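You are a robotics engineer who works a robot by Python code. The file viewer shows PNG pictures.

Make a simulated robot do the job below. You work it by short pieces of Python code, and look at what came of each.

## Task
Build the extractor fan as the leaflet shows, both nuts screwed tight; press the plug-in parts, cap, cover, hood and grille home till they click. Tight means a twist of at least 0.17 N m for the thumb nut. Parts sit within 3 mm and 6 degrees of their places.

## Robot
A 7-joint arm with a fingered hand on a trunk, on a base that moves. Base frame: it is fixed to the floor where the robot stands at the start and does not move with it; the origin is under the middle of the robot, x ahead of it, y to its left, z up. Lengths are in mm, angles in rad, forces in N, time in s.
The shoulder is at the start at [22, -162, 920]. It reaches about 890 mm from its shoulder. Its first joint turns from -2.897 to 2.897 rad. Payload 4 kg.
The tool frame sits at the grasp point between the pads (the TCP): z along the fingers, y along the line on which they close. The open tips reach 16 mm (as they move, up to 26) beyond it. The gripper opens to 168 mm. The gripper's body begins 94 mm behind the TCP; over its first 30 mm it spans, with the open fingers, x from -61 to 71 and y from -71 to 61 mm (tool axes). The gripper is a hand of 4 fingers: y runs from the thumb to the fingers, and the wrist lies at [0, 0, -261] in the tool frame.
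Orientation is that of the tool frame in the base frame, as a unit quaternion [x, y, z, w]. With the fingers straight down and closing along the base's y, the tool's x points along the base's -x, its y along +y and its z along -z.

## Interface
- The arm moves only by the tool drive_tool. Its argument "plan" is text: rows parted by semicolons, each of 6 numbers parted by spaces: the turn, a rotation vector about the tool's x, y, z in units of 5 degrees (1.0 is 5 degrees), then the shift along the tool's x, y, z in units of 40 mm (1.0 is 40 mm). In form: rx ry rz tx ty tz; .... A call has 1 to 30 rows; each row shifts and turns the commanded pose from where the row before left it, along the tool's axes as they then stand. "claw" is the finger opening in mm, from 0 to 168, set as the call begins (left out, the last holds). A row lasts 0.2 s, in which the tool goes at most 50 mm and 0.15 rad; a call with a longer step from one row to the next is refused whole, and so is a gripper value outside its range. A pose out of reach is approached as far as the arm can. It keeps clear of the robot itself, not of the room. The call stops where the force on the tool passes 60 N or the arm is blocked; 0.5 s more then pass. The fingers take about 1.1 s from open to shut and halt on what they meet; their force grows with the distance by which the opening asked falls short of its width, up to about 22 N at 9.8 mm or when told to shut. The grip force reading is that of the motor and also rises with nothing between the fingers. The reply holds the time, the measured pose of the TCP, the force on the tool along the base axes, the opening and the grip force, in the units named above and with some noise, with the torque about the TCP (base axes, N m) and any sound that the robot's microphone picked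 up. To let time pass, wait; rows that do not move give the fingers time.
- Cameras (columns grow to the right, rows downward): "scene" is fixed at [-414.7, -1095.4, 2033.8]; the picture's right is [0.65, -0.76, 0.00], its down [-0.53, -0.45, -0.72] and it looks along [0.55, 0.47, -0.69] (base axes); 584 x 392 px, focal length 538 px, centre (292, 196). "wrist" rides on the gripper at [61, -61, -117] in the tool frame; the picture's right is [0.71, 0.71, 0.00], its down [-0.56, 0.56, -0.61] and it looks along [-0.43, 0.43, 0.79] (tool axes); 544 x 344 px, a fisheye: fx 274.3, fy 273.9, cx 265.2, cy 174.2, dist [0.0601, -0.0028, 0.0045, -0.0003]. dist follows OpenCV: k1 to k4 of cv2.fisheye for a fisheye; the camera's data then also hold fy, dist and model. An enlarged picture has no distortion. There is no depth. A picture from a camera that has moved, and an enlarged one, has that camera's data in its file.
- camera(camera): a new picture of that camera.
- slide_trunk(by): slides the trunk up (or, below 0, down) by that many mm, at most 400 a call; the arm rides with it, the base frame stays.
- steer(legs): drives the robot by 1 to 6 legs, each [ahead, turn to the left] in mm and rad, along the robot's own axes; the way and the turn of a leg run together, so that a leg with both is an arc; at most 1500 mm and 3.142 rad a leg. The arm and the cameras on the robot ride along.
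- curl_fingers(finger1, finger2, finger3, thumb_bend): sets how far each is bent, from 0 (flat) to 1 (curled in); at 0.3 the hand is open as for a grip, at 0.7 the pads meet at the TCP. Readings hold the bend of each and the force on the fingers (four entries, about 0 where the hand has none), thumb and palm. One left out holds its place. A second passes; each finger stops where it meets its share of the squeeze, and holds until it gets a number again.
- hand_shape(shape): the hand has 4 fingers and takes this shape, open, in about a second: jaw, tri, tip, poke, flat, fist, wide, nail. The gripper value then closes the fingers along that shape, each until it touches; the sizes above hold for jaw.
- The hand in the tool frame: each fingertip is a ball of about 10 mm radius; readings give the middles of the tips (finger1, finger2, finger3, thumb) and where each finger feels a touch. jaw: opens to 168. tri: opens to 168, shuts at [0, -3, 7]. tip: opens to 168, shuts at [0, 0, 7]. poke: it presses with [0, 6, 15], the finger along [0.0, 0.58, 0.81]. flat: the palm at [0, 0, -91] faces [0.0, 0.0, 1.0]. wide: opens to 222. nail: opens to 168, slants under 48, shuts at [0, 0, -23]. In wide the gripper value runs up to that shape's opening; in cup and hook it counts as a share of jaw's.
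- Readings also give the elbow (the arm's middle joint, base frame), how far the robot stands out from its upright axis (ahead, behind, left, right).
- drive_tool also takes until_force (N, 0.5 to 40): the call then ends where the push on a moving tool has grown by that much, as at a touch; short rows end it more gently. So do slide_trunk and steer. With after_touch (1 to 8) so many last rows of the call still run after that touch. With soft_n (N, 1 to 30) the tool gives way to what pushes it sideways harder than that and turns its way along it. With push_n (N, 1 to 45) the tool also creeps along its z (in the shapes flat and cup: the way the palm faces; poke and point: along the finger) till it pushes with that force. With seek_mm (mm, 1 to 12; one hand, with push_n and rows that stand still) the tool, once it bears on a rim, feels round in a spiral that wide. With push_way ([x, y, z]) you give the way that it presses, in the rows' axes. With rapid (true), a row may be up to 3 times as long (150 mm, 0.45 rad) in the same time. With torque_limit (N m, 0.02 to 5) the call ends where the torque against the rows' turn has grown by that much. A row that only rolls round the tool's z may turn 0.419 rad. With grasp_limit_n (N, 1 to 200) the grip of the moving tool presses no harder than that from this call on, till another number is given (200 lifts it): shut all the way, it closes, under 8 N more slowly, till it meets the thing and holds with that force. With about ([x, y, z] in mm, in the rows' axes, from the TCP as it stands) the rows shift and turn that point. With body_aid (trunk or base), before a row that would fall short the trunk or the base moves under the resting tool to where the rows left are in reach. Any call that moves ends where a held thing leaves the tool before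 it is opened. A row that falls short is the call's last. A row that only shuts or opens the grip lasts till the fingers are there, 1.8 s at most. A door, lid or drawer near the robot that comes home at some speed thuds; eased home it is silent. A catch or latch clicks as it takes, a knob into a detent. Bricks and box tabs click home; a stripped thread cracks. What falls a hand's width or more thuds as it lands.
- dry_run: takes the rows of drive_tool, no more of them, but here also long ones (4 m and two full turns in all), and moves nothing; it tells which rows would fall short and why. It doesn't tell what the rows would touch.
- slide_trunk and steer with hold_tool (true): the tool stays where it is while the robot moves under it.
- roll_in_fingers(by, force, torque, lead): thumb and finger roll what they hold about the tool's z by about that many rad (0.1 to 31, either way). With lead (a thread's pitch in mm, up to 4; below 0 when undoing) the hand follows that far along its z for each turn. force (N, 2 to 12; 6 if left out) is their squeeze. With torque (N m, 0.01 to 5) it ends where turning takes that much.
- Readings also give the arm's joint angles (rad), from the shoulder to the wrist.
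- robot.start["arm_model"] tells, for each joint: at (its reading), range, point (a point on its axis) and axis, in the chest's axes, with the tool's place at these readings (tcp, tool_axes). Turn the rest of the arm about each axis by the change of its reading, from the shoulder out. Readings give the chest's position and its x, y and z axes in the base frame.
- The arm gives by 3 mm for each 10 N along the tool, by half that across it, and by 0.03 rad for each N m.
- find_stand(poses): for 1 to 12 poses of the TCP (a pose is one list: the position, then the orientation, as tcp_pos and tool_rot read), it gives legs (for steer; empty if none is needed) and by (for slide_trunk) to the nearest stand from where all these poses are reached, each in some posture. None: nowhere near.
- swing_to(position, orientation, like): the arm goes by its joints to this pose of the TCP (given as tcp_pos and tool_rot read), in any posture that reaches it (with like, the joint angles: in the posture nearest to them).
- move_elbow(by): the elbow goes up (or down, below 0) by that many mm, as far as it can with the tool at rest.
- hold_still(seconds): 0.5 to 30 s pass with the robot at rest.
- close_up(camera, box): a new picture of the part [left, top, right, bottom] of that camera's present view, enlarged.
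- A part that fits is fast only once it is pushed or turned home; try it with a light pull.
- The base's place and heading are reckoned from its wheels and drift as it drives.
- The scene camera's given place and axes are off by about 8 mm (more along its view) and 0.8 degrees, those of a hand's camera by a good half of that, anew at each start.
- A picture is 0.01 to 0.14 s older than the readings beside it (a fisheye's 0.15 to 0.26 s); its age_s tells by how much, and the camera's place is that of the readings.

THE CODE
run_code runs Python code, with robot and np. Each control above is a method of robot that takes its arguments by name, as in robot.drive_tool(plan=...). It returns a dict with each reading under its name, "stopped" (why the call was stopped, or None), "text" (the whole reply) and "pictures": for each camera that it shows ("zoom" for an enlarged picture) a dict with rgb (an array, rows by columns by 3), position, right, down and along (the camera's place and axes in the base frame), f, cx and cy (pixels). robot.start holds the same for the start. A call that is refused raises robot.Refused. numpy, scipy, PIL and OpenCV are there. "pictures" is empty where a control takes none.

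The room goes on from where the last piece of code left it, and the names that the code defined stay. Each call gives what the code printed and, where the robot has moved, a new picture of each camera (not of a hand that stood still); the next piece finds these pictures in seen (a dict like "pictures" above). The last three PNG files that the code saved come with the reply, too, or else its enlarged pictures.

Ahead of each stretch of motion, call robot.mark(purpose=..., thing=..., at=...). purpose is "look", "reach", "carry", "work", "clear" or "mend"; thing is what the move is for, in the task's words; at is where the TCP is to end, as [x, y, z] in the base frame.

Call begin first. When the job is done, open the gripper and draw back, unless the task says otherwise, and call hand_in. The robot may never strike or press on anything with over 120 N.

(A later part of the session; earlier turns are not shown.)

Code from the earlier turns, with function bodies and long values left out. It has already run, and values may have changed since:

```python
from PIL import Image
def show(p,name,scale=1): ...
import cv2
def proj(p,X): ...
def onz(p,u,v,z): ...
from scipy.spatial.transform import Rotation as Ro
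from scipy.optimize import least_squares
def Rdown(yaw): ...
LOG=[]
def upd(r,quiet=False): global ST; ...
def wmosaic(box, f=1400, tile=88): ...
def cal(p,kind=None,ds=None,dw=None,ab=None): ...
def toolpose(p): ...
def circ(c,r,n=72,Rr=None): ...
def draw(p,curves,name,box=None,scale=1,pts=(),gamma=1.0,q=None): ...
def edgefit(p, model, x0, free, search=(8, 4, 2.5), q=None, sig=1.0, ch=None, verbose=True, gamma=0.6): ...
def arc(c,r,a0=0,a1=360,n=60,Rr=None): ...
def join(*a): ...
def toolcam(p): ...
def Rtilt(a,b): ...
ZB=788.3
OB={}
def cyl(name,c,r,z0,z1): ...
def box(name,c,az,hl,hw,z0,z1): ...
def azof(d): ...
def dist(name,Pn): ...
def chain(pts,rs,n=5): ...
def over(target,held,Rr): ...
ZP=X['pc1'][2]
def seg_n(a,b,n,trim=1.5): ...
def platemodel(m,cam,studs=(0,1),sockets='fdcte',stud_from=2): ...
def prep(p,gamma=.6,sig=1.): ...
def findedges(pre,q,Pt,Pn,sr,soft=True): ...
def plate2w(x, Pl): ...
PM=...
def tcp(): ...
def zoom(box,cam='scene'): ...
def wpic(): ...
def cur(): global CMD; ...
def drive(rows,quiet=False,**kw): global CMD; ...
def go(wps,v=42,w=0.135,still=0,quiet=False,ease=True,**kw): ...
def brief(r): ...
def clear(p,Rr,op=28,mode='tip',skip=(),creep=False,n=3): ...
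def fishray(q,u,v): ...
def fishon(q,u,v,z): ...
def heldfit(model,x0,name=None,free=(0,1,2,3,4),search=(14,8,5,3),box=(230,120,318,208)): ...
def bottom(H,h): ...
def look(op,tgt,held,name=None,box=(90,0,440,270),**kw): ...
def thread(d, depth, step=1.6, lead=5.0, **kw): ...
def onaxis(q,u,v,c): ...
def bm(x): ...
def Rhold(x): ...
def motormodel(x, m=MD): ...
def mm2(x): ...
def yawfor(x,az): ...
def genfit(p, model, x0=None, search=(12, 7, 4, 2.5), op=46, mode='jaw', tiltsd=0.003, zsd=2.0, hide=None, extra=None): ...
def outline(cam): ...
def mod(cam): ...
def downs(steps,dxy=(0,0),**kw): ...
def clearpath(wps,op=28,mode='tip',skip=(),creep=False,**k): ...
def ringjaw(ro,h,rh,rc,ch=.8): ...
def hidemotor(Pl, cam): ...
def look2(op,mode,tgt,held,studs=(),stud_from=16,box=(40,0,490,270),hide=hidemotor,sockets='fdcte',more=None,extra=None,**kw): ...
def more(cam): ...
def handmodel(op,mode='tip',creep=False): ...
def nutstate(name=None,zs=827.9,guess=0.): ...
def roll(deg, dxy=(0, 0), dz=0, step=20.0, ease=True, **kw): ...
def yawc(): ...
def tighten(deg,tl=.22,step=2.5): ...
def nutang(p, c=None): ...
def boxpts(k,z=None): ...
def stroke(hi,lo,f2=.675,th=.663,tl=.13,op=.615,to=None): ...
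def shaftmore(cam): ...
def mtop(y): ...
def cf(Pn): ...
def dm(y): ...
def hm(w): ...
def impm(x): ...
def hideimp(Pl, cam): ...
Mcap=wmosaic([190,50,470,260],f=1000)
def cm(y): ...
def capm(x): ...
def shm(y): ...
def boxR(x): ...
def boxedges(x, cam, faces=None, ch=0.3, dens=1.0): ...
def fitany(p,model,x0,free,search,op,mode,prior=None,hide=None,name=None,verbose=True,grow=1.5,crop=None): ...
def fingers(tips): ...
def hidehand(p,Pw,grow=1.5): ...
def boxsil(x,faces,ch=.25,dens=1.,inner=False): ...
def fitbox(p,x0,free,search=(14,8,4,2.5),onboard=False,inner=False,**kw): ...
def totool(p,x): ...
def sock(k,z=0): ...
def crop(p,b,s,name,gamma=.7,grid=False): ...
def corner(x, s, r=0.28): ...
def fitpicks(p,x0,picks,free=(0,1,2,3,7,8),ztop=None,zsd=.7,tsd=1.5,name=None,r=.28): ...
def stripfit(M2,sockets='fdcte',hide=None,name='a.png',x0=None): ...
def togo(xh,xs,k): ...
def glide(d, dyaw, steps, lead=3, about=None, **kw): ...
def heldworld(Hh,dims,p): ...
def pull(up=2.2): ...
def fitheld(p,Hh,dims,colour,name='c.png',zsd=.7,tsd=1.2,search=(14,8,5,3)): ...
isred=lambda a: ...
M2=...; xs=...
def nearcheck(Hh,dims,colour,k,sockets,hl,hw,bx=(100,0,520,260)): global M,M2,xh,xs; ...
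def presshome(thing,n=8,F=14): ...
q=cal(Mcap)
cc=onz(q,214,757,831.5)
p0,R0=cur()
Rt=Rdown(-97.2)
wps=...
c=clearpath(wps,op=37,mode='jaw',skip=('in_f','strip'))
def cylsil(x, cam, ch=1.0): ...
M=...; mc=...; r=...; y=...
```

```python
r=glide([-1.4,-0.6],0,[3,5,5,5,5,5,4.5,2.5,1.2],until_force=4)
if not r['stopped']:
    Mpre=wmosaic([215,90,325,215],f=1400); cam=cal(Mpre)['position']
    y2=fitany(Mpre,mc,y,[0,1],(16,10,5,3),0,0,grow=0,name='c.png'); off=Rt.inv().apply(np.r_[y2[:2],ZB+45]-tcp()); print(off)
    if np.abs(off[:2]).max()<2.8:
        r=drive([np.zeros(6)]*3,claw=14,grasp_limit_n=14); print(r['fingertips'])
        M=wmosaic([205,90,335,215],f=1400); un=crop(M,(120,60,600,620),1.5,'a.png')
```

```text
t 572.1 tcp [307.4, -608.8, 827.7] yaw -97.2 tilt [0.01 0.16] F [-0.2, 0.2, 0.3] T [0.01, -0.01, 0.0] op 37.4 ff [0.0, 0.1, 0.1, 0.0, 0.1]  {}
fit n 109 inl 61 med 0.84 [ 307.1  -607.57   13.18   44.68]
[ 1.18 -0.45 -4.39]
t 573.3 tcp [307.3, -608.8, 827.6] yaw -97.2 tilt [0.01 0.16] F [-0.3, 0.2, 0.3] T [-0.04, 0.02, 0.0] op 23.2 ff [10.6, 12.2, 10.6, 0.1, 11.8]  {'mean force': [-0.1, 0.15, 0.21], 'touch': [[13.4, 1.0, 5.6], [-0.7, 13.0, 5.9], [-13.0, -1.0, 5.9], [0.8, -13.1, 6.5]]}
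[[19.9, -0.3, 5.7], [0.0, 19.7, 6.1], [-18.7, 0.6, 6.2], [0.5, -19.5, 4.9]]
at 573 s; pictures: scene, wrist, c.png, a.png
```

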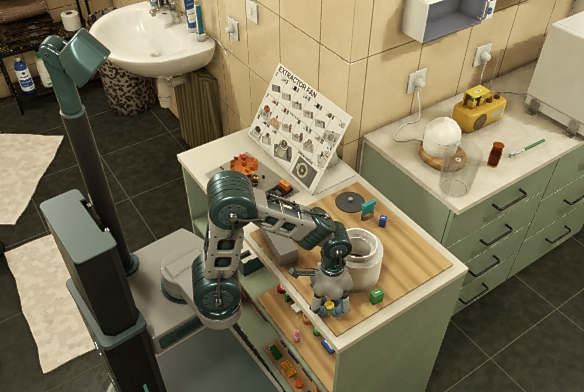

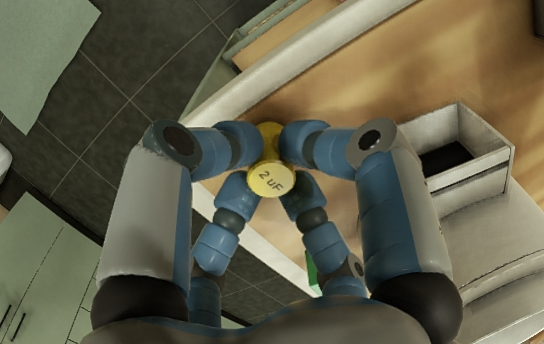

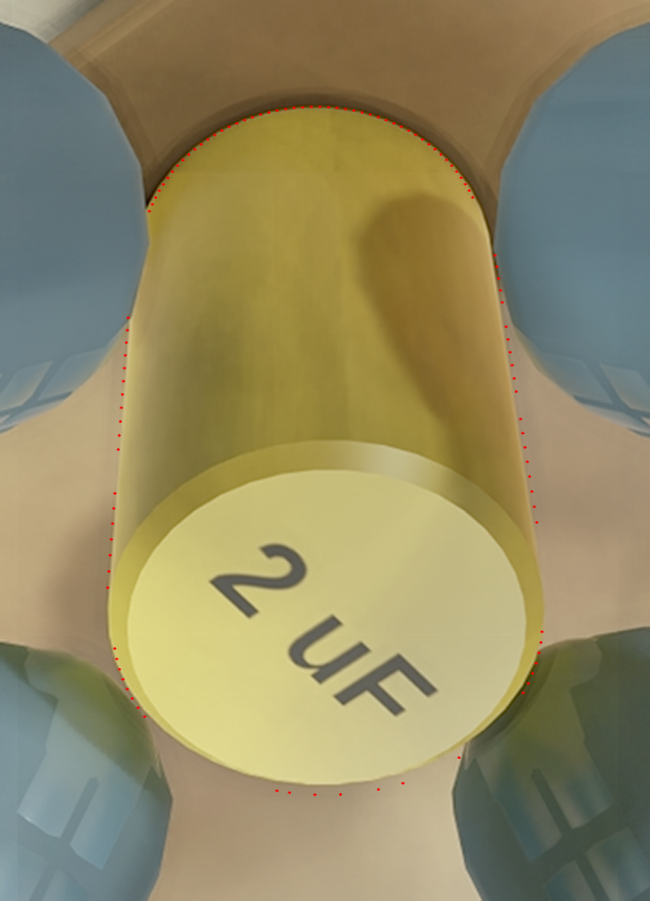

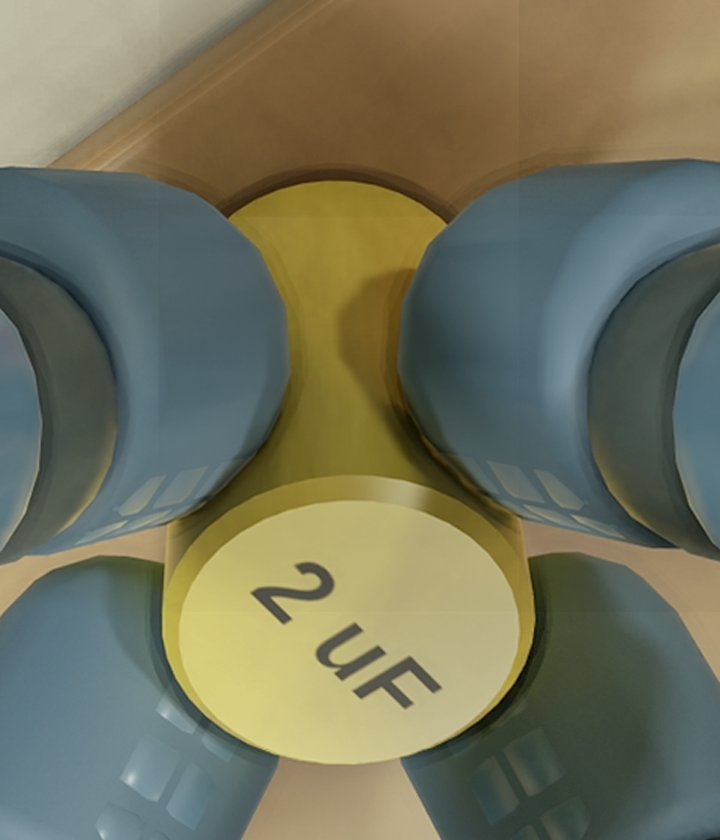

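```python
def capac(x):
    Rr=Rtilt(x[3],x[4]); c=np.array(x[:3]); zz=Rr.apply([0,0,1.]); ch=x[6]
    return join(arc(c,13-ch,-150,60,60,Rr),arc(c,13-ch,110,160,16,Rr),arc(c+zz*ch,13,-85,-5,30,Rr),arc(c+zz*(x[5]-ch),13,-80,-10,40,Rr))
qt=toolcam(M); Hc=edgefit(M,capac,[0,0,-3.5,0,0,44,1.2],[0,1,2],search=(10,6,4),q=qt,verbose=False); Hc=edgefit(M,capac,Hc,[0,1,2,5,6],search=(10,6,3),q=qt)
draw(M,[capac(Hc)[0]],'b.png',(120,60,600,620),1.5,gamma=.6,q=qt); print('board at tool z',tcp()[2]-ZB)
OB.pop('capac',None)
p0,R0=cur(); HB=bottom(Hc,Hc[5])
tg=over(sock('c',11.5+15),HB,Rt)
wps=[(p0+[0,1,30],R0,16),([315,-520,905],R0,32),([430,-330,905],Rt),(tg+[-25,-25,30],Rt,32),(tg+[0,0,10],Rt,20),(tg,Rt,12)]
c=clearpath(wps,op=26,mode='jaw'); print(tg)
robot.mark(purpose='carry',thing='capacitor (plug-in part)',at=list((tg-[0,0,26.5]).round(1)))
if c>4 and np.abs(HB[:2]).max()<2.5:
    r=go(wps,still=2)
    def capcheck(name='c.png'):
        global M,M2,xs,Hc
        M=wmosaic([205,80,335,215],f=1400); qt=toolcam(M); Hc=edgefit(M,capac,Hc,[0,1,2,3,4],search=(8,5,3),q=qt); tp,Rr=toolpose(M); b=tp+Rr.apply(bottom(Hc,Hc[5]))
        cyl('held',b[:2],13,b[2],b[2]+44); M2=wmosaic([100,0,520,260],f=800); xs=stripfit(M2,sockets='dct'); T_=plate2w(xs,np.array([[-140,PM['cv'],PM['h']]]))[0]
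        print('to go',T_-b,'reading-cmd',tcp()-cur()[0])
        draw(M,[circ(T_,PM['cr']),circ([b[0],b[1],T_[2]],13)],name,(150,0,550,440),2.2,gamma=.6); return T_-b
    d=capcheck()
```

```text
edges 146 / 146 inl 127 med 0.29 [ 0.5   0.43 -5.13  0.    0.   44.72  1.2 ]
board at tool z 40.511420603551414
[(25.2, 'hood', array([ 310., -583.,  871.])), (27.9, 'in_f', array([ 551., -175.,  852.])), (29.8, 'duct', array([ 312., -556.,  886.]))]
[ 550.91 -174.52  851.75]
t 577.8 tcp [552.0, -173.9, 852.3] yaw -97.2 tilt [0.01 0.16] F [0.9, -0.8, 0.1] T [-0.02, -0.01, -0.02] op 23.4 ff [10.7, 13.4, 10.8, 0.0, 11.7]  {'mean force': [0.02, 0.15, -0.46], 'touch': [[12.6, 0.1, 6.5], [0.8, 13.2, 6.1], [-13.6, -0.3, 5.8], [0.4, -11.6, 6.8]]}
edges 146 / 146 inl 146 med 0.18 [ 0.37  0.54 -5.28  0.12 -0.3  44.72  1.2 ]
strip: n 135 inl 106 med 0.47 shift [ 4.9  -3.03  0.86] turn [ 2.9   2.84 -0.34]
to go [  1.31   0.01 -14.78] reading-cmd [1.09 0.62 0.55]
at 578 s; pictures: scene, wrist, b.png, a.png, c.png
```

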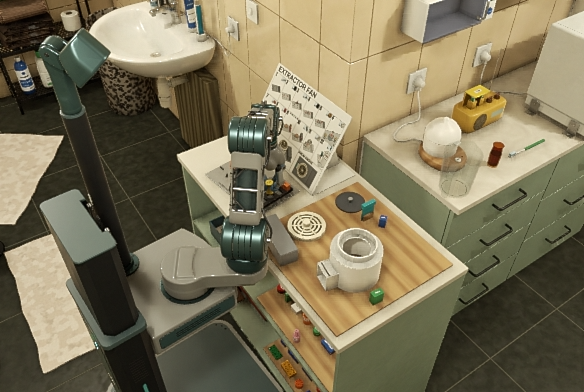

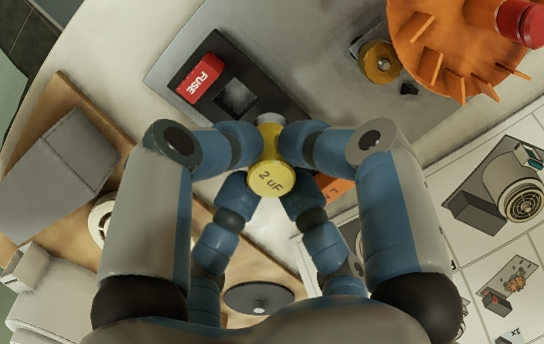

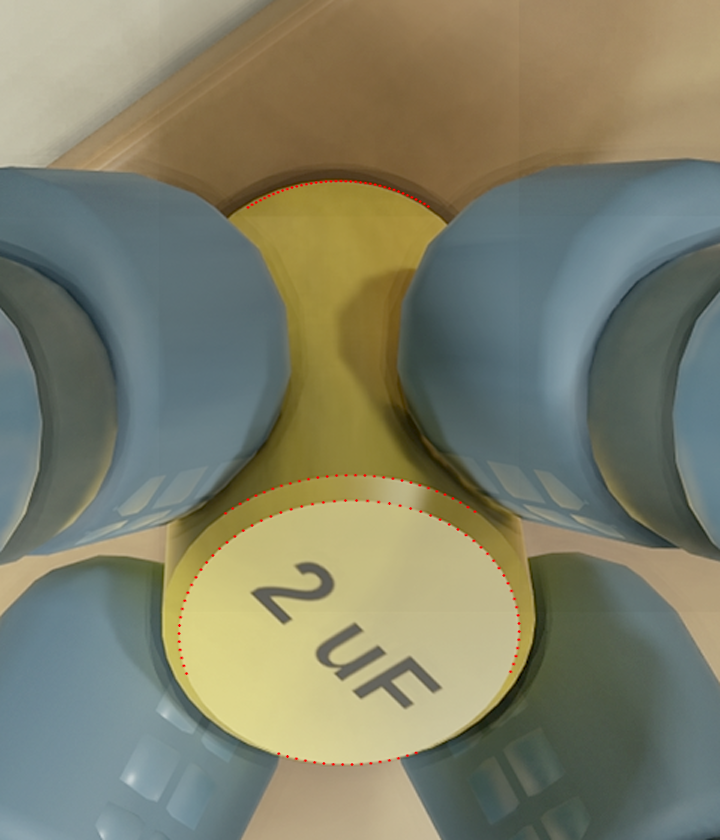

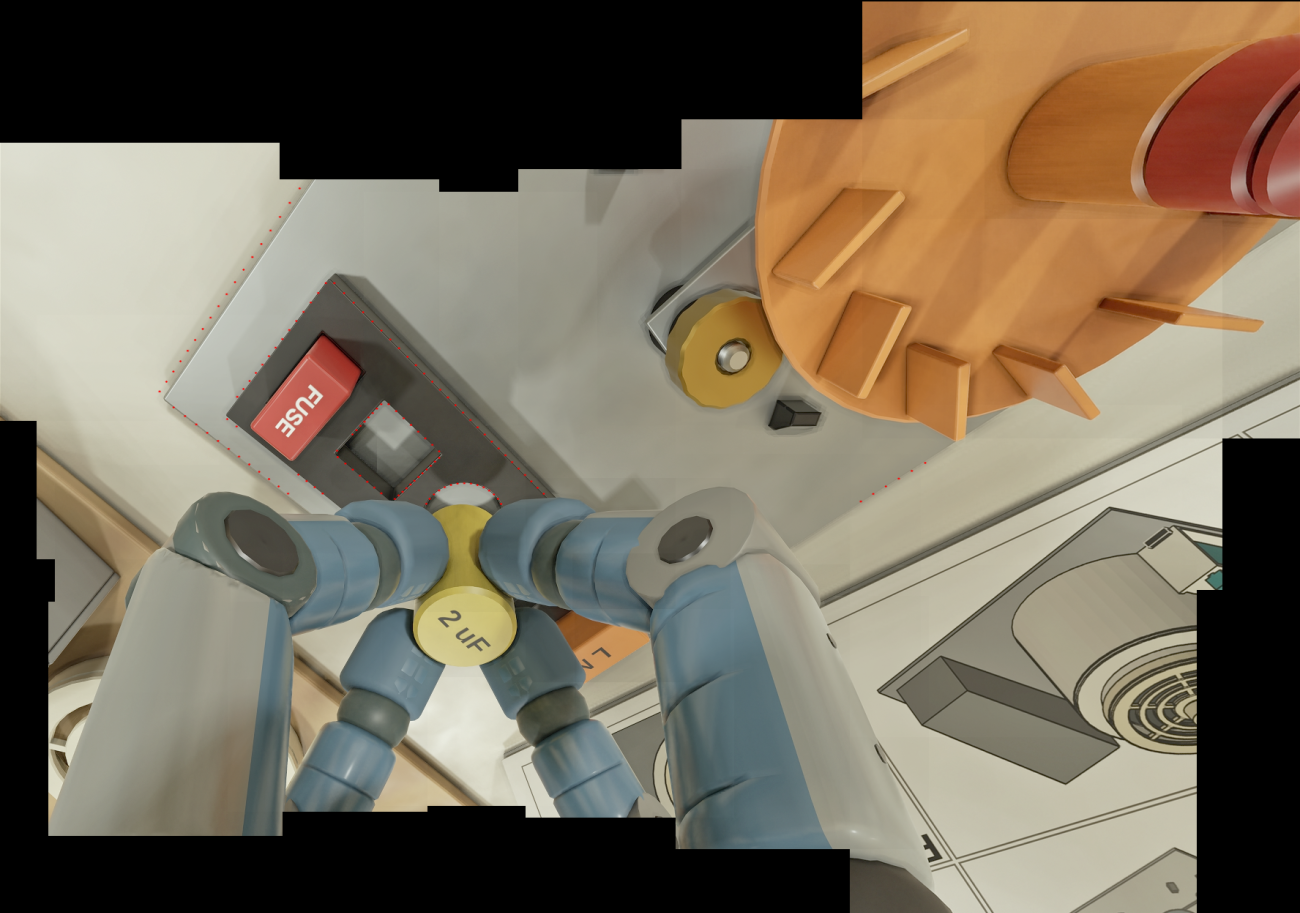

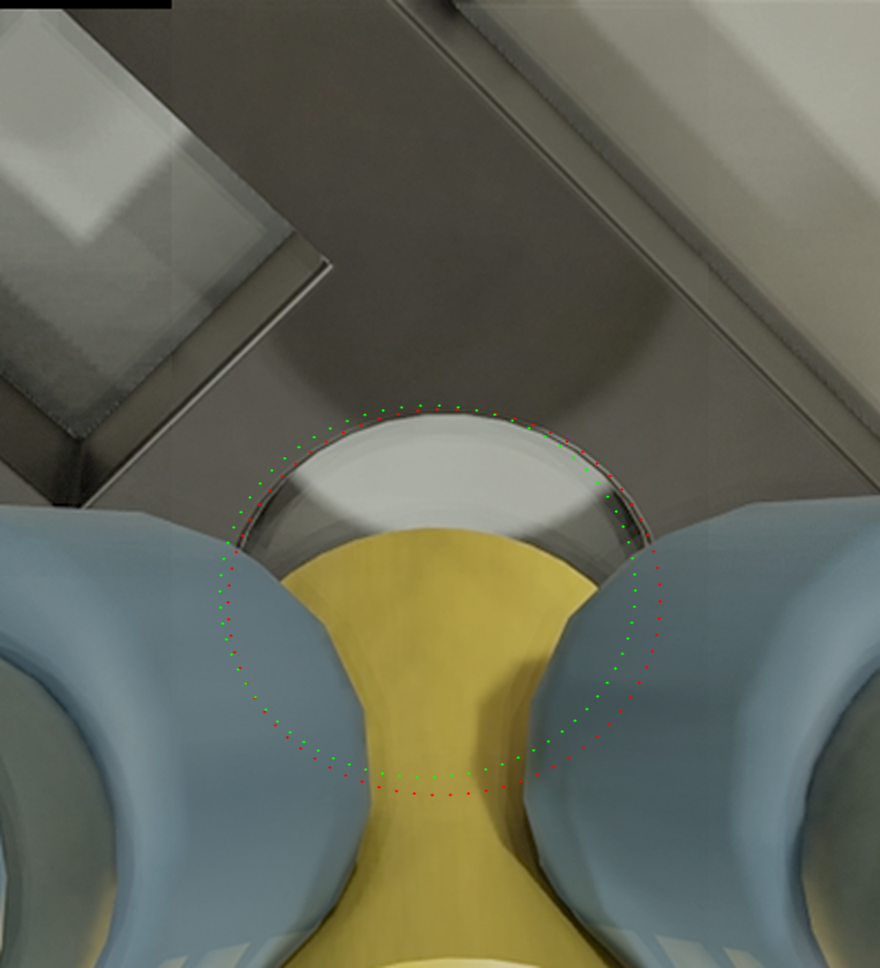

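```python
def stripfit(M2,sockets='fdcte',name='a.png',x0=None,search=(10,6,4,2.5)):
    q=cal(M2); pre=prep(M2); piv=toolpose(M2)[0]; x=np.r_[np.zeros(6) if x0 is None else x0[:6],piv]; x[5]=np.radians(.35); Pl,Pn=platemodel(PM,None,studs=(),sockets=sockets); Pw=plate2w(x,Pl)
    vis=~hidehand(M2,Pw,2.5)
    for k in list(OB):
        if k in ('imp','held') or k.startswith('in_'):
            s=np.linspace(0.02,1,60)[:,None,None]; ray=Pw[None]+(q['position']-Pw)[None]*s*.7; vis&=~(dist(k,ray.reshape(-1,3)).reshape(60,-1)<1.5).any(0)
    best_=None
    for st in ([0,0,0],[1.5,0,0],[-1.5,0,0],[0,1.5,0],[0,-1.5,0],[1.5,-1.5,0],[0,0,1.5]):
        x[:6]=np.r_[st,0,0,np.radians(.35)]
        for sr in search[1:]:
            E,nr,ok=findedges(pre,q,plate2w(x,Pl),plate2w(x,Pn),sr); ok&=vis
            def f(y):
                e=((proj(q,plate2w(np.r_[y,piv],Pl[ok]))-E[ok])*nr[ok]).sum(1); c=max(sr/4,.7)
                return np.r_[np.sign(e)*c*np.sqrt(np.log1p((e/c)**2)),y[3:5]/.001,y[2]/1.5,(y[5]-np.radians(.35))/.003]
            x[:6]=least_squares(f,x[:6],x_scale=[1,1,1,.005,.005,.005]).x
        e=((proj(q,plate2w(x,Pl[ok]))-E[ok])*nr[ok]).sum(1); sc=np.exp(-(e/.7)**2).sum()
        if best_ is None or sc>best_[0]: best_=(sc,x.copy(),e,ok)
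    sc,x,e,ok=best_; print('strip: n',ok.sum(),'inl',(abs(e)<1).sum(),'med %.2f'%np.median(abs(e)),'shift',x[:3],'turn',np.degrees(x[3:6]))
    if name:
        im=draw(M2,[plate2w(x,Pl[ok])],None,gamma=.6); s=1300/im.shape[1]; Image.fromarray(cv2.resize(im,None,fx=s,fy=s,interpolation=cv2.INTER_AREA)).save(name)
    return x
d=capcheck()
```

```text
edges 146 / 146 inl 146 med 0.18 [ 0.37  0.54 -5.28  0.12 -0.29 44.72  1.2 ]
strip: n 137 inl 115 med 0.26 shift [ 2.66 -0.81  0.27] turn [ 0.01 -0.03  0.3 ]
to go [  1.81  -0.58 -15.55] reading-cmd [1.09 0.62 0.55]
at 578 s; pictures: a.png, c.png
```

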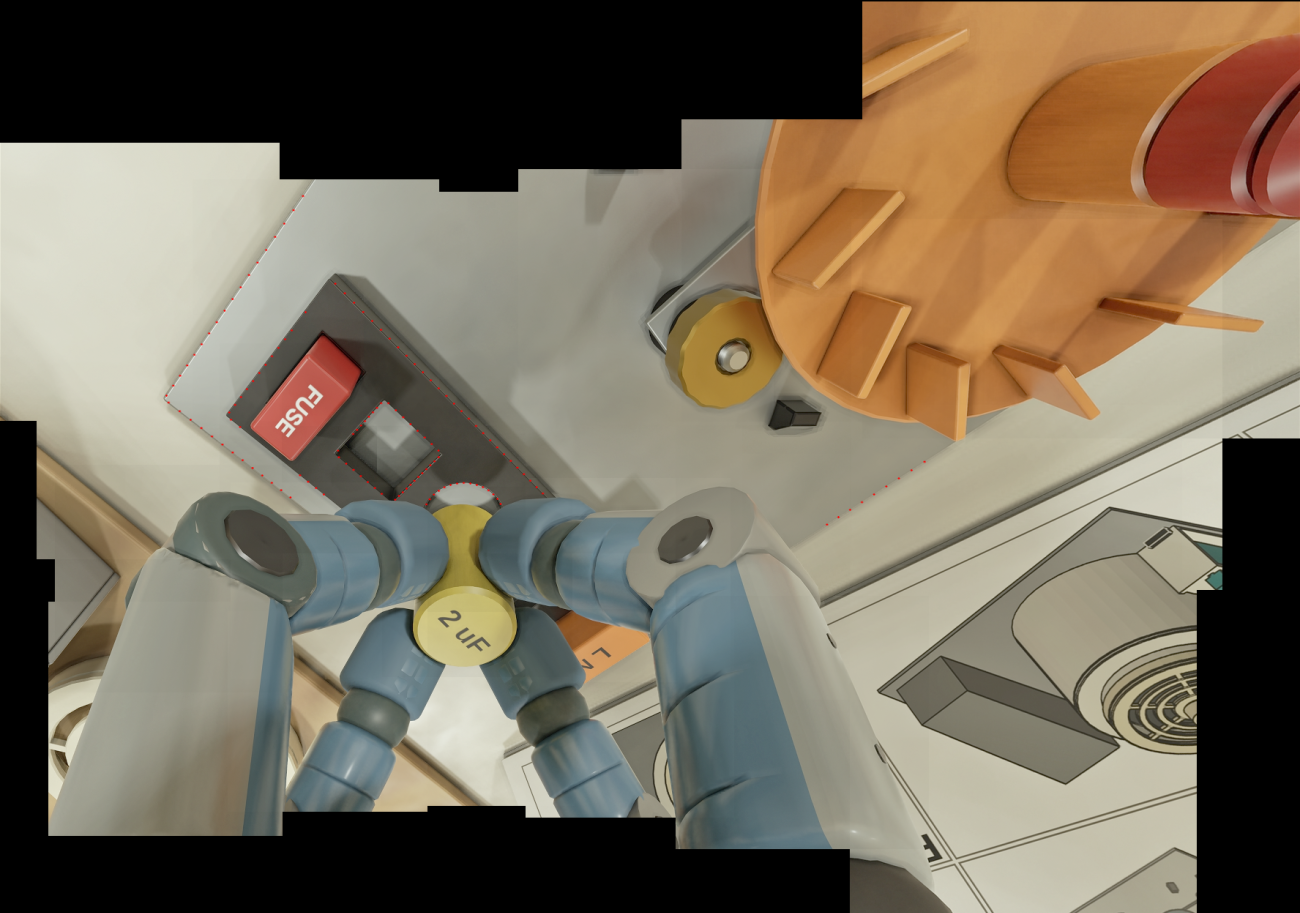

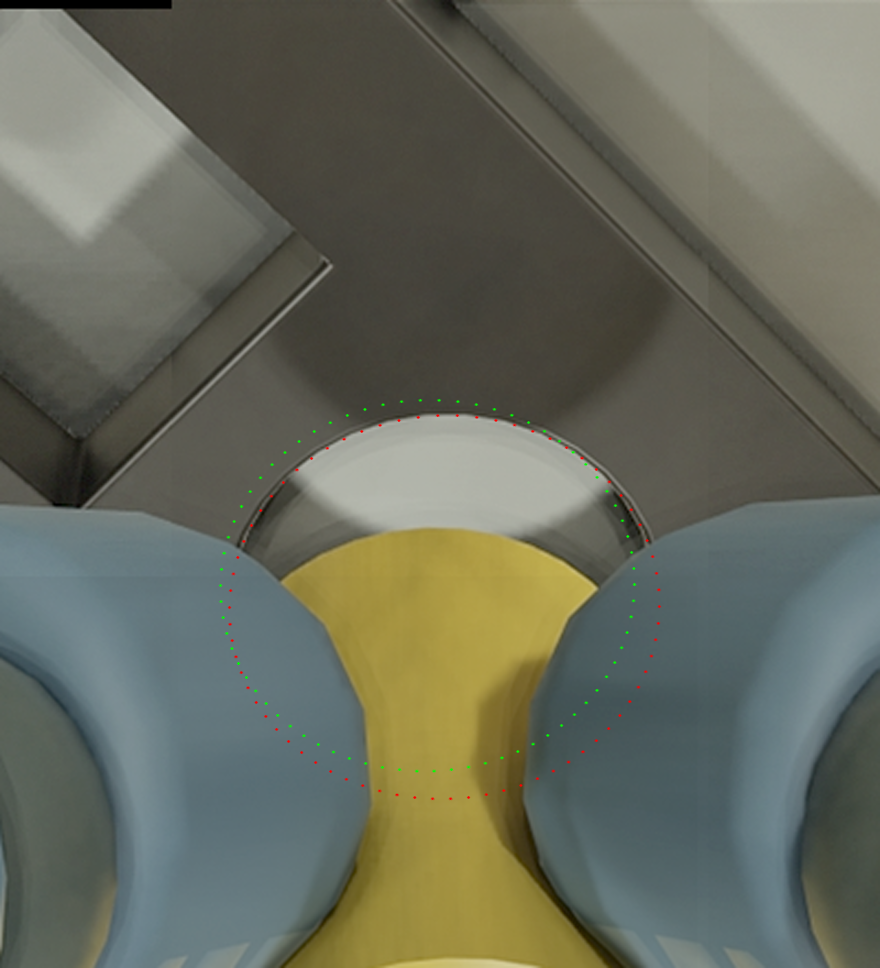

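```python
z0=tcp()[2]
r=glide([1.4,-0.3],0,[2.5,3.5,3.5,3,2,2,2,2,2,1.5],lead=3,until_force=5)
if not r['stopped'] and z0-tcp()[2]>21:
    r=presshome('capacitor (plug-in part)',9,12)
M=wmosaic([205,80,335,215],f=1400); un=crop(M,(120,60,600,620),1.5,'c.png')
```

```text
t 580.1 tcp [553.1, -173.6, 830.0] yaw -97.2 tilt [0.01 0.16] F [-0.7, -0.7, 4.3] T [-0.05, 0.01, 0.0] op 23.5 ff [11.3, 14.0, 11.8, 0.0, 12.8]  {'touch': [[13.2, -1.1, 6.1], [-0.4, 12.8, 5.9], [-13.0, -0.3, 6.7], [0.5, -11.8, 5.8]]}
t 582.7 tcp [553.3, -173.4, 824.4] yaw -97.2 tilt [0.01 0.16] F [0.2, -0.6, 2.4] T [0.03, -0.04, -0.03] op 23.8 ff [11.9, 15.3, 12.1, 0.1, 13.7] STOP: stopped in row 9: the force on the tool changed by as much as was asked; the commanded pose now lies on the ro {'touch': [[12.9, -0.6, 4.9], [0.0, 13.2, 5.9], [-13.4, 0.3, 5.5], [-0.2, -12.2, 5.9]], 'heard': 'snap'}
at 583 s; pictures: scene, wrist, c.png
```

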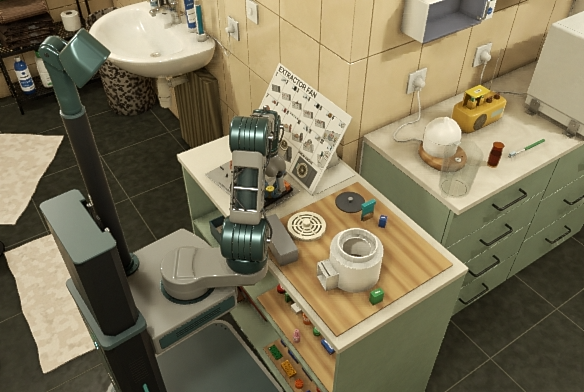

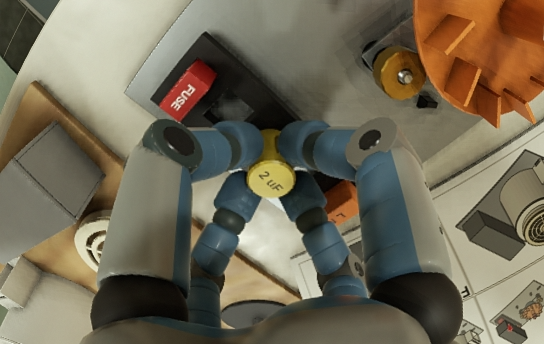

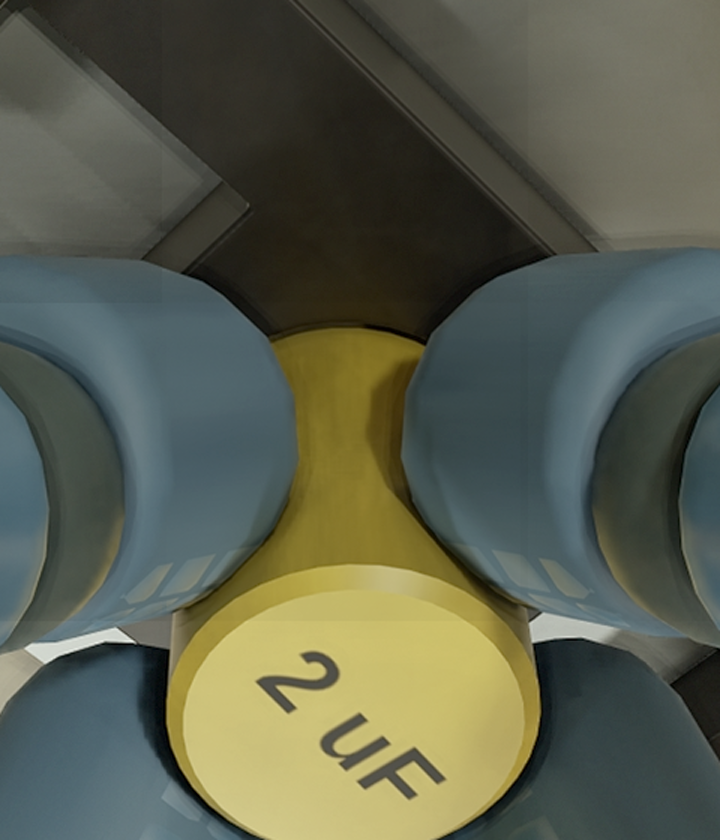

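```python
print(pull(2.8))
OB.pop('held',None); cyl('in_c',sock('c'),13,ZP,ZP+45)
D_=[]
for L_ in LOG:
    if 'bend' in L_ and 'fingertips' in L_:
        for i,(b,t) in enumerate(zip(L_['bend'],L_['fingertips'])):
            dv=[(1,0),(0,1),(-1,0),(0,-1)][i]
            if L_['finger forces'][[0,1,2,4][i]]<.3 and L_['shape'] in('jaw','tip'): D_.append((b,np.dot(t[:2],dv),t[2]))
D_=np.array(D_)
for b in np.unique(D_[:,0]):
    s=D_[D_[:,0]==b]; print(b,len(s),s[:,1:].mean(0).round(1),s[:,1].std().round(1))
W_=wpic(); qt=toolcam(W_)
print(robot.start.keys())
```

```text
t 583.6 tcp [553.2, -173.5, 824.8] yaw -97.2 tilt [-0.08  0.09] F [0.6, 1.2, -3.9] T [0.01, -0.07, 0.02] op 23.6 ff [11.3, 14.2, 11.0, 0.1, 12.3]  {'mean force': [1.33, 0.54, -3.89], 'touch': [[13.3, -0.3, 5.2], [-0.3, 12.7, 5.6], [-12.7, 0.1, 6.4], [0.8, -11.7, 5.9]]}
(-3.89, None)
0.02 1 [125.3 -13.9] 0.0
0.03 4 [124.6 -12.9] 0.1
0.04 23 [124. -13.] 0.5
0.05 58 [123.8 -12.7] 0.5
0.06 11 [122.7 -11.6] 0.7
0.08 3 [120.6  -9.4] 0.8
0.1 3 [118.5  -8.5] 1.5
0.11 2 [117.   -6.8] 0.2
0.12 2 [116.  -6.] 0.6
0.13 5 [114.   -4.2] 0.4
0.14 8 [113.8  -4.3] 0.6
0.15 3 [112.   -3.1] 0.2
0.16 2 [111.2  -2.9] 0.9
0.17 12 [109.   -1.1] 0.5
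0.18 13 [108.3   0.1] 0.4
0.2 2 [105.6   0.2] 0.0
0.21 2 [105.    0.6] 0.2
0.22 3 [103.    2.6] 0.4
0.23 1 [103.1   1.8] 0.0
0.24 5 [100.9   3.1] 0.1
0.25 4 [100.3   3.3] 1.0
0.26 8 [98.6  4.5] 0.5
0.27 43 [97.6  4.8] 0.6
0.28 9 [96.5  4.9] 0.3
0.29 5 [94.3  6. ] 0.6
0.3 6 [92.3  6.8] 1.3
0.31 6 [90.8  7.4] 0.4
0.32 1 [87.7  7.9] 0.0
0.56 12 [39.2  6.7] 0.3
0.58 9 [34.6  7.2] 0.9
0.59 7 [32.6  6.8] 0.5
0.6 4 [29.4  6.1] 0.7
0.61 11 [27.7  6.4] 0.7
0.62 17 [25.9  6.7] 0.7
0.63 48 [24.3  6.6] 1.1
0.64 35 [21.9  6.8] 0.9
0.65 20 [20.4  6.6] 0.9
0.66 4 [18.4  6. ] 0.5
0.67 2 [18.8  4.6] 0.2
0.7 2 [8.7 7. ] 0.7
dict_keys(['stopped', 'text', 'time_s', 'tcp_pos', 'tool_rot', 'wrist_force', 'wrist_torque', 'opening', 'grip_force', 'shape', 'bend', 'finger forces', 'fingertips', 'joint angles', 'elbow', 'trunk travel left (down, up)', 'robot x, y, heading', 'stands out', 'chest position', 'chest axes', 'pictures', 'arm_model'])
at 584 s; pictures: scene, wrist
```

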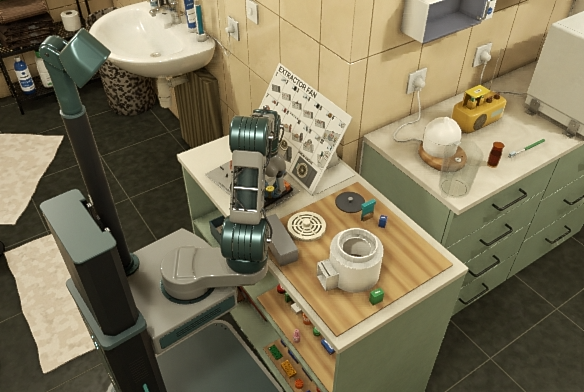

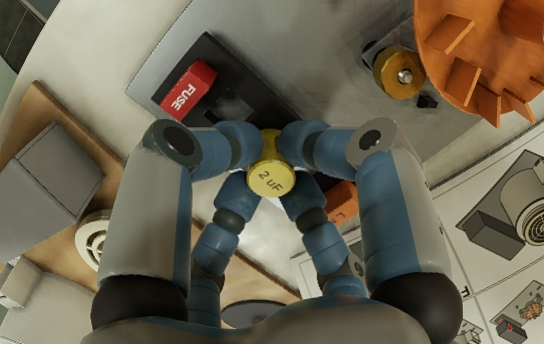

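```python
def ray(q,u,v):
    a=fishon(q,u,v,0.); o=q['position']; d_=a-o; return o,d_/np.linalg.norm(d_)
for b,(u,v) in [(0.05,(460,106)),(0.14,(456,110)),(0.3,(432,112)),(0.58,(396,128)),(0.635,(373,138)),(0.66,(364,143))]:
    o,d_=ray(qt,u,v); print(b,[(o+d_*((yy-o[1])/d_[1]))[[0,2]].round(1) for yy in(-11,-13,-15)])
Mh=wmosaic([290,80,480,344],f=600); show(Mh,'a.png')
Sz=zoom([235,150,295,215]); show(Sz,'b.png',1.5)
```

```text
0.05 [array([ 84.5, -55.4]), array([ 83.7, -57.6]), array([ 83. , -59.9])]
0.14 [array([ 82.8, -55.7]), array([ 82.1, -57.9]), array([ 81.4, -60.2])]
0.3 [array([ 77.5, -49.9]), array([ 77. , -52.4]), array([ 76.5, -54.8])]
0.58 [array([ 65.7, -45.5]), array([ 65.6, -48.1]), array([ 65.6, -50.7])]
0.635 [array([ 57.7, -42.4]), array([ 57.9, -45.1]), array([ 58.1, -47.8])]
0.66 [array([ 54.2, -41.7]), array([ 54.5, -44.4]), array([ 54.8, -47.1])]
at 584 s; pictures: a.png, b.png
```

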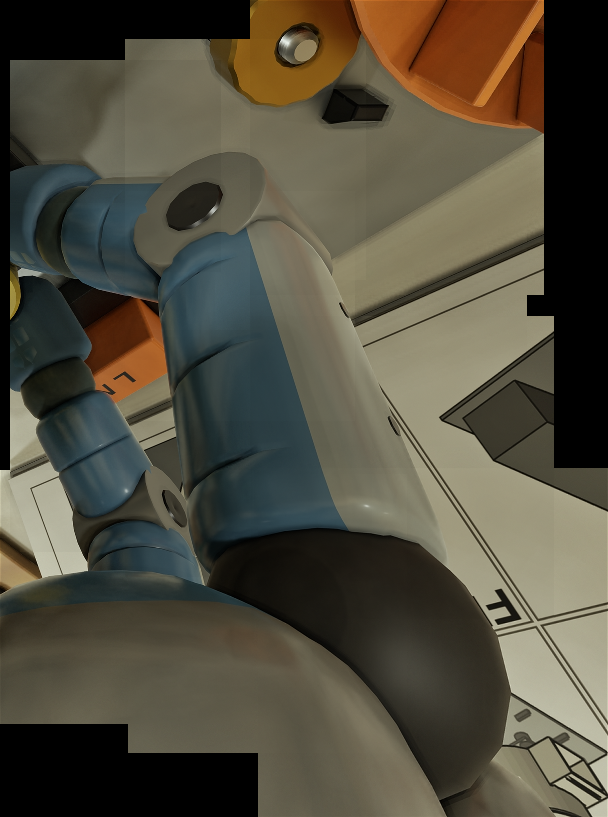

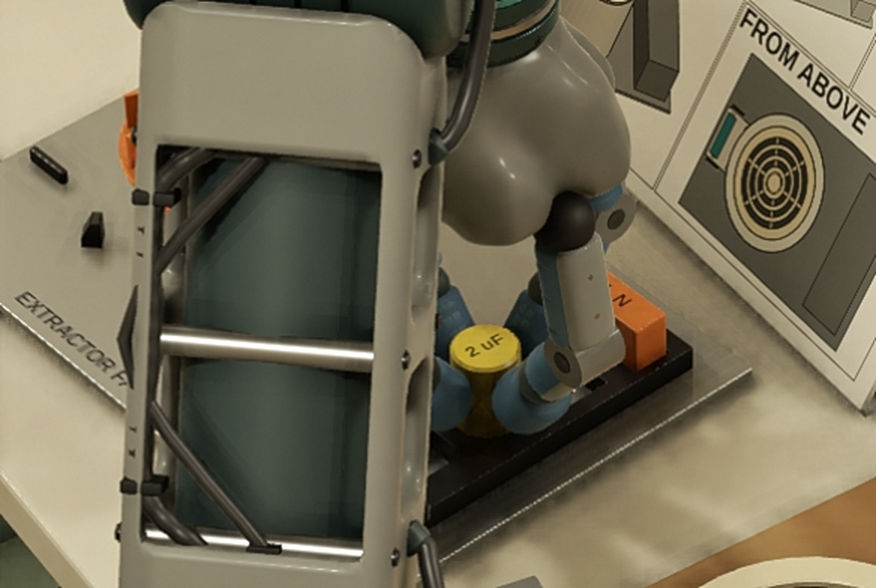

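```python
KB=np.array([0,.05,.3,.58,.635,.66,.7]); KR=np.array([85,84,77,65.6,58,54.5,47]); KZ=np.array([-58,-57,-52,-48,-45,-44.4,-43])
TB=np.array([0,.05,.14,.27,.3,.56,.7]); TR=np.array([128,123.8,113.8,97.6,94,39.4,10]); TZ=np.array([-17,-12.7,-4.3,4.8,7,7,7])
def fingerpts(b):
    if isinstance(b,list): return b
    k=np.array([np.interp(b,KB,KR),np.interp(b,KB,KZ)]); t=np.array([np.interp(b,TB,TR),np.interp(b,TB,TZ)]); return [(44,-99),tuple(k),tuple(t)]
_hm=handmodel
def handmodel(op,mode='tip',creep=False):
    if isinstance(mode,str): return _hm(op,mode,creep)
    S_=[]
    for b,dv in zip(mode,([1,0],[0,1],[-1,0],[0,-1])):
        pts=fingerpts(b); S_+=chain([(dv[0]*a,dv[1]*a,z) for a,z in pts],[14,13.5]+[11.5]*(len(pts)-2))
    S_+=[(0,0,z,r) for z,r in((-150,56),(-200,50),(-260,65))]+[(61,-61,-122,20)]+[(a,b,-118,24) for a,b in((47,0),(-47,0),(0,47),(0,-47))]
    return np.array(S_,float)
bo=lambda o:.7-o/420
print(OB['damp']); cfg=(0,bo(34),0,bo(34))
print([(a,clear([687.5,-533,820],Rdown(a),0,cfg,('damp',),False,2)) for a in (-70,)], clear([*sock('d')[:2],819],Rdown(-7.2),0,cfg,(),False,4))
p0,R0=cur()
robot.mark(purpose='clear',thing='capacitor (plug-in part)',at=[562,-225,888])
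r=drive([np.zeros(6)],claw=35,quiet=True); print(r['finger forces'])
r=go([(p0+[0,0,32],R0,16),([562,-225,888],Rdown(-90),28)])
robot.mark(purpose='reach',thing='damp sensor (plug-in part)',at=[687.5,-533,820])
r=upd(robot.curl_fingers(finger1=0,finger3=0)); print(r['fingertips'],r['bend'])
```

```text
('b', array([ 688.67, -532.33]), np.float64(19.691890769286278), np.float64(10.296766785760601), np.float64(10.288633163914145), np.float64(787.0885793964486), np.float64(821.7684473215133))
[(-70, [(9.9, 'shutter'), (37.4, 'filter')])] [(3.1, 'strip'), (13.3, 'in_f'), (17.9, 'in_c'), (19.3, 'in_e')]
[0.0, 0.0, 0.1, 0.0, 0.1, 0.0]
t 587.0 tcp [561.4, -225.8, 887.6] yaw -90.0 tilt [0.   0.32] F [0.0, 0.7, 0.0] T [0.02, -0.01, 0.01] op 34.3 ff [0.0, 0.0, 0.1, 0.0, 0.1]  {}
t 588.3 tcp [561.5, -225.7, 887.4] yaw -90.1 tilt [0.   0.16] F [1.0, 0.3, 0.3] T [-0.03, -0.01, 0.0] op 44.1 ff [0.0, 0.0, 0.0, 0.0, 0.1]  {'mean force': [0.07, 0.07, -0.03]}
[[53.5, 0.2, 11.2], [-0.5, 26.7, 5.6], [-53.6, -0.1, 11.7], [0.0, -27.4, 7.3]] [0.49, 0.62, 0.49, 0.62]
at 588 s; pictures: scene, wrist
```

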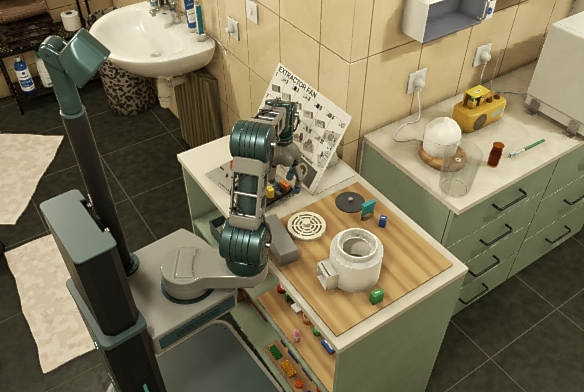

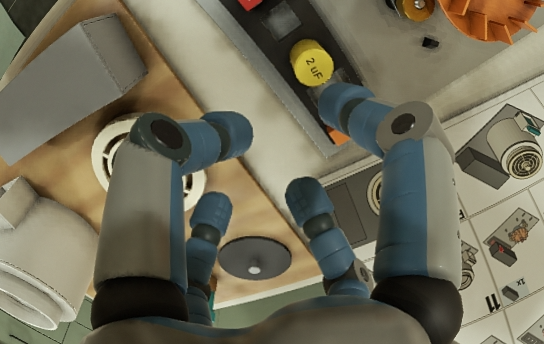

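```python
print(r['text'])
rr_=robot.camera(camera='wrist'); print(rr_['text']); show(rr_['pictures']['wrist'],'a.png')
```

```text
time_s: 588.3
tcp_pos: [561.5, -225.7, 887.4]
tool_rot: [0.708, 0.707, 0.001, -0.001]
wrist_force: [1.0, 0.3, 0.3]
mean force: [0.07, 0.07, -0.03]
wrist_torque: [-0.03, -0.01, 0.0]
opening: 44.1
grip_force: 0.1
shape: fingers
bend: [0.49, 0.62, 0.49, 0.62]
finger forces: [0.0, 0.0, 0.0, 0.0, 0.1, 0.1]
fingertips: [[53.5, 0.2, 11.2], [-0.5, 26.7, 5.6], [-53.6, -0.1, 11.7], [0.0, -27.4, 7.3]]
joint angles: [0.644, -1.302, 0.26, 1.775, -0.009, 1.105, 0.457]
elbow: [319.8, -346.4, 1245.1]
trunk travel left (down, up): [-485.0, 105.0]
robot x, y, heading: [56.9, -249.5, -0.205]
stands out: [564.0, 263.0, 267.0, 267.0]
chest position: [57.7, -252.3, 1002.7]
chest axes: [[0.9787, -0.2055, 0.0], [0.2055, 0.9787, 0.0], [0.0, 0.0, 1.0]]
taken
at 588 s; pictures: a.png
```

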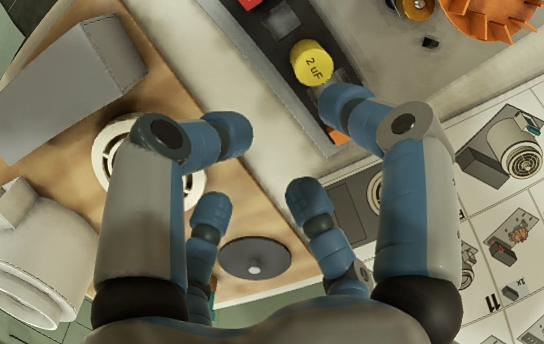

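```python
Rt=Rdown(-70.3)
wps=[([680,-500,888],Rt),([688,-532.6,886],Rt,25)]
c=min(clearpath(wps,op=0,mode=(b,bo(34),b,bo(34))) for b in (0,.3,.49))
if c>3:
    r=go(wps,still=1); print(r['fingertips'],r['bend'])
```

```text
[(12.4, 'shutter', array([ 672., -482.,  888.])), (39.9, 'imp', array([ 565., -232.,  888.])), (47.9, 'damp', array([ 688., -533.,  886.]))]
[(12.4, 'shutter', array([ 672., -482.,  888.])), (39.9, 'in_c', array([ 575., -256.,  888.])), (45.9, 'imp', array([ 565., -232.,  888.]))]
[(10.8, 'shutter', array([ 687., -528.,  886.])), (38.8, 'in_c', array([ 565., -232.,  888.])), (47.6, 'damp', array([ 672., -482.,  888.]))]
t 591.0 tcp [689.0, -534.3, 886.1] yaw -70.3 tilt [-0.03  0.16] F [0.5, 0.3, -0.1] T [0.0, 0.04, -0.02] op 106.7 ff [0.1, 0.1, 0.0, 0.0, 0.1]  {}
[[117.9, -0.1, -9.2], [-0.5, 26.7, 5.6], [-118.9, 0.2, -10.8], [0.0, -27.4, 7.3]] [0.11, 0.62, 0.1, 0.62]
at 591 s; pictures: scene, wrist
```

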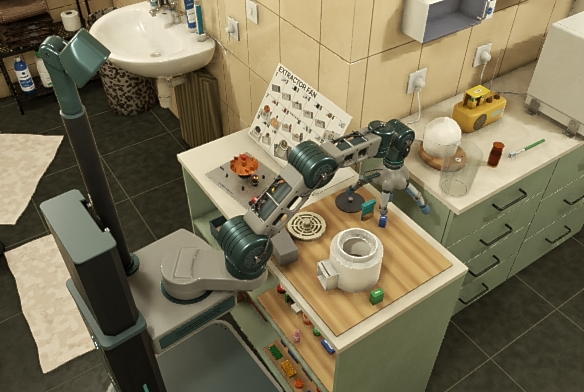

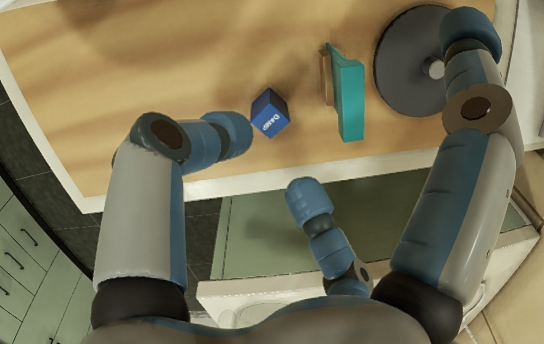

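```python
M=wmosaic([215,55,325,165],f=1600)
xt=fitbox(M,[688,-532.6,821.5,19.7,21.5,21.5,34.4,0,0],[0,1,3],search=(20,12,6),onboard=True,verbose=False,grow=-1)
xt=fitbox(M,xt,[0,1,3,4,5,6],search=(6,4,3),onboard=True,name='a.png',grow=-1); print(totool(M,xt),tcp()-cur()[0])
Msh=wmosaic([300,0,470,160],f=1400); show(Msh,'b.png')
```

```text
fit n 106 inl 102 med 0.37 [ 689.08 -532.58  821.49   20.25   21.29   21.67   36.29    0.      0.  ]
{'top': array([ 1.42,  0.63, 62.72]), 'bot': array([ 1.32,  0.61, 99.02]), 'turn': np.float64(89.44470009088406), 'tilt': array([-0.16, -0.03])} [ 1.  -1.7  0.1]
at 591 s; pictures: a.png, b.png
```

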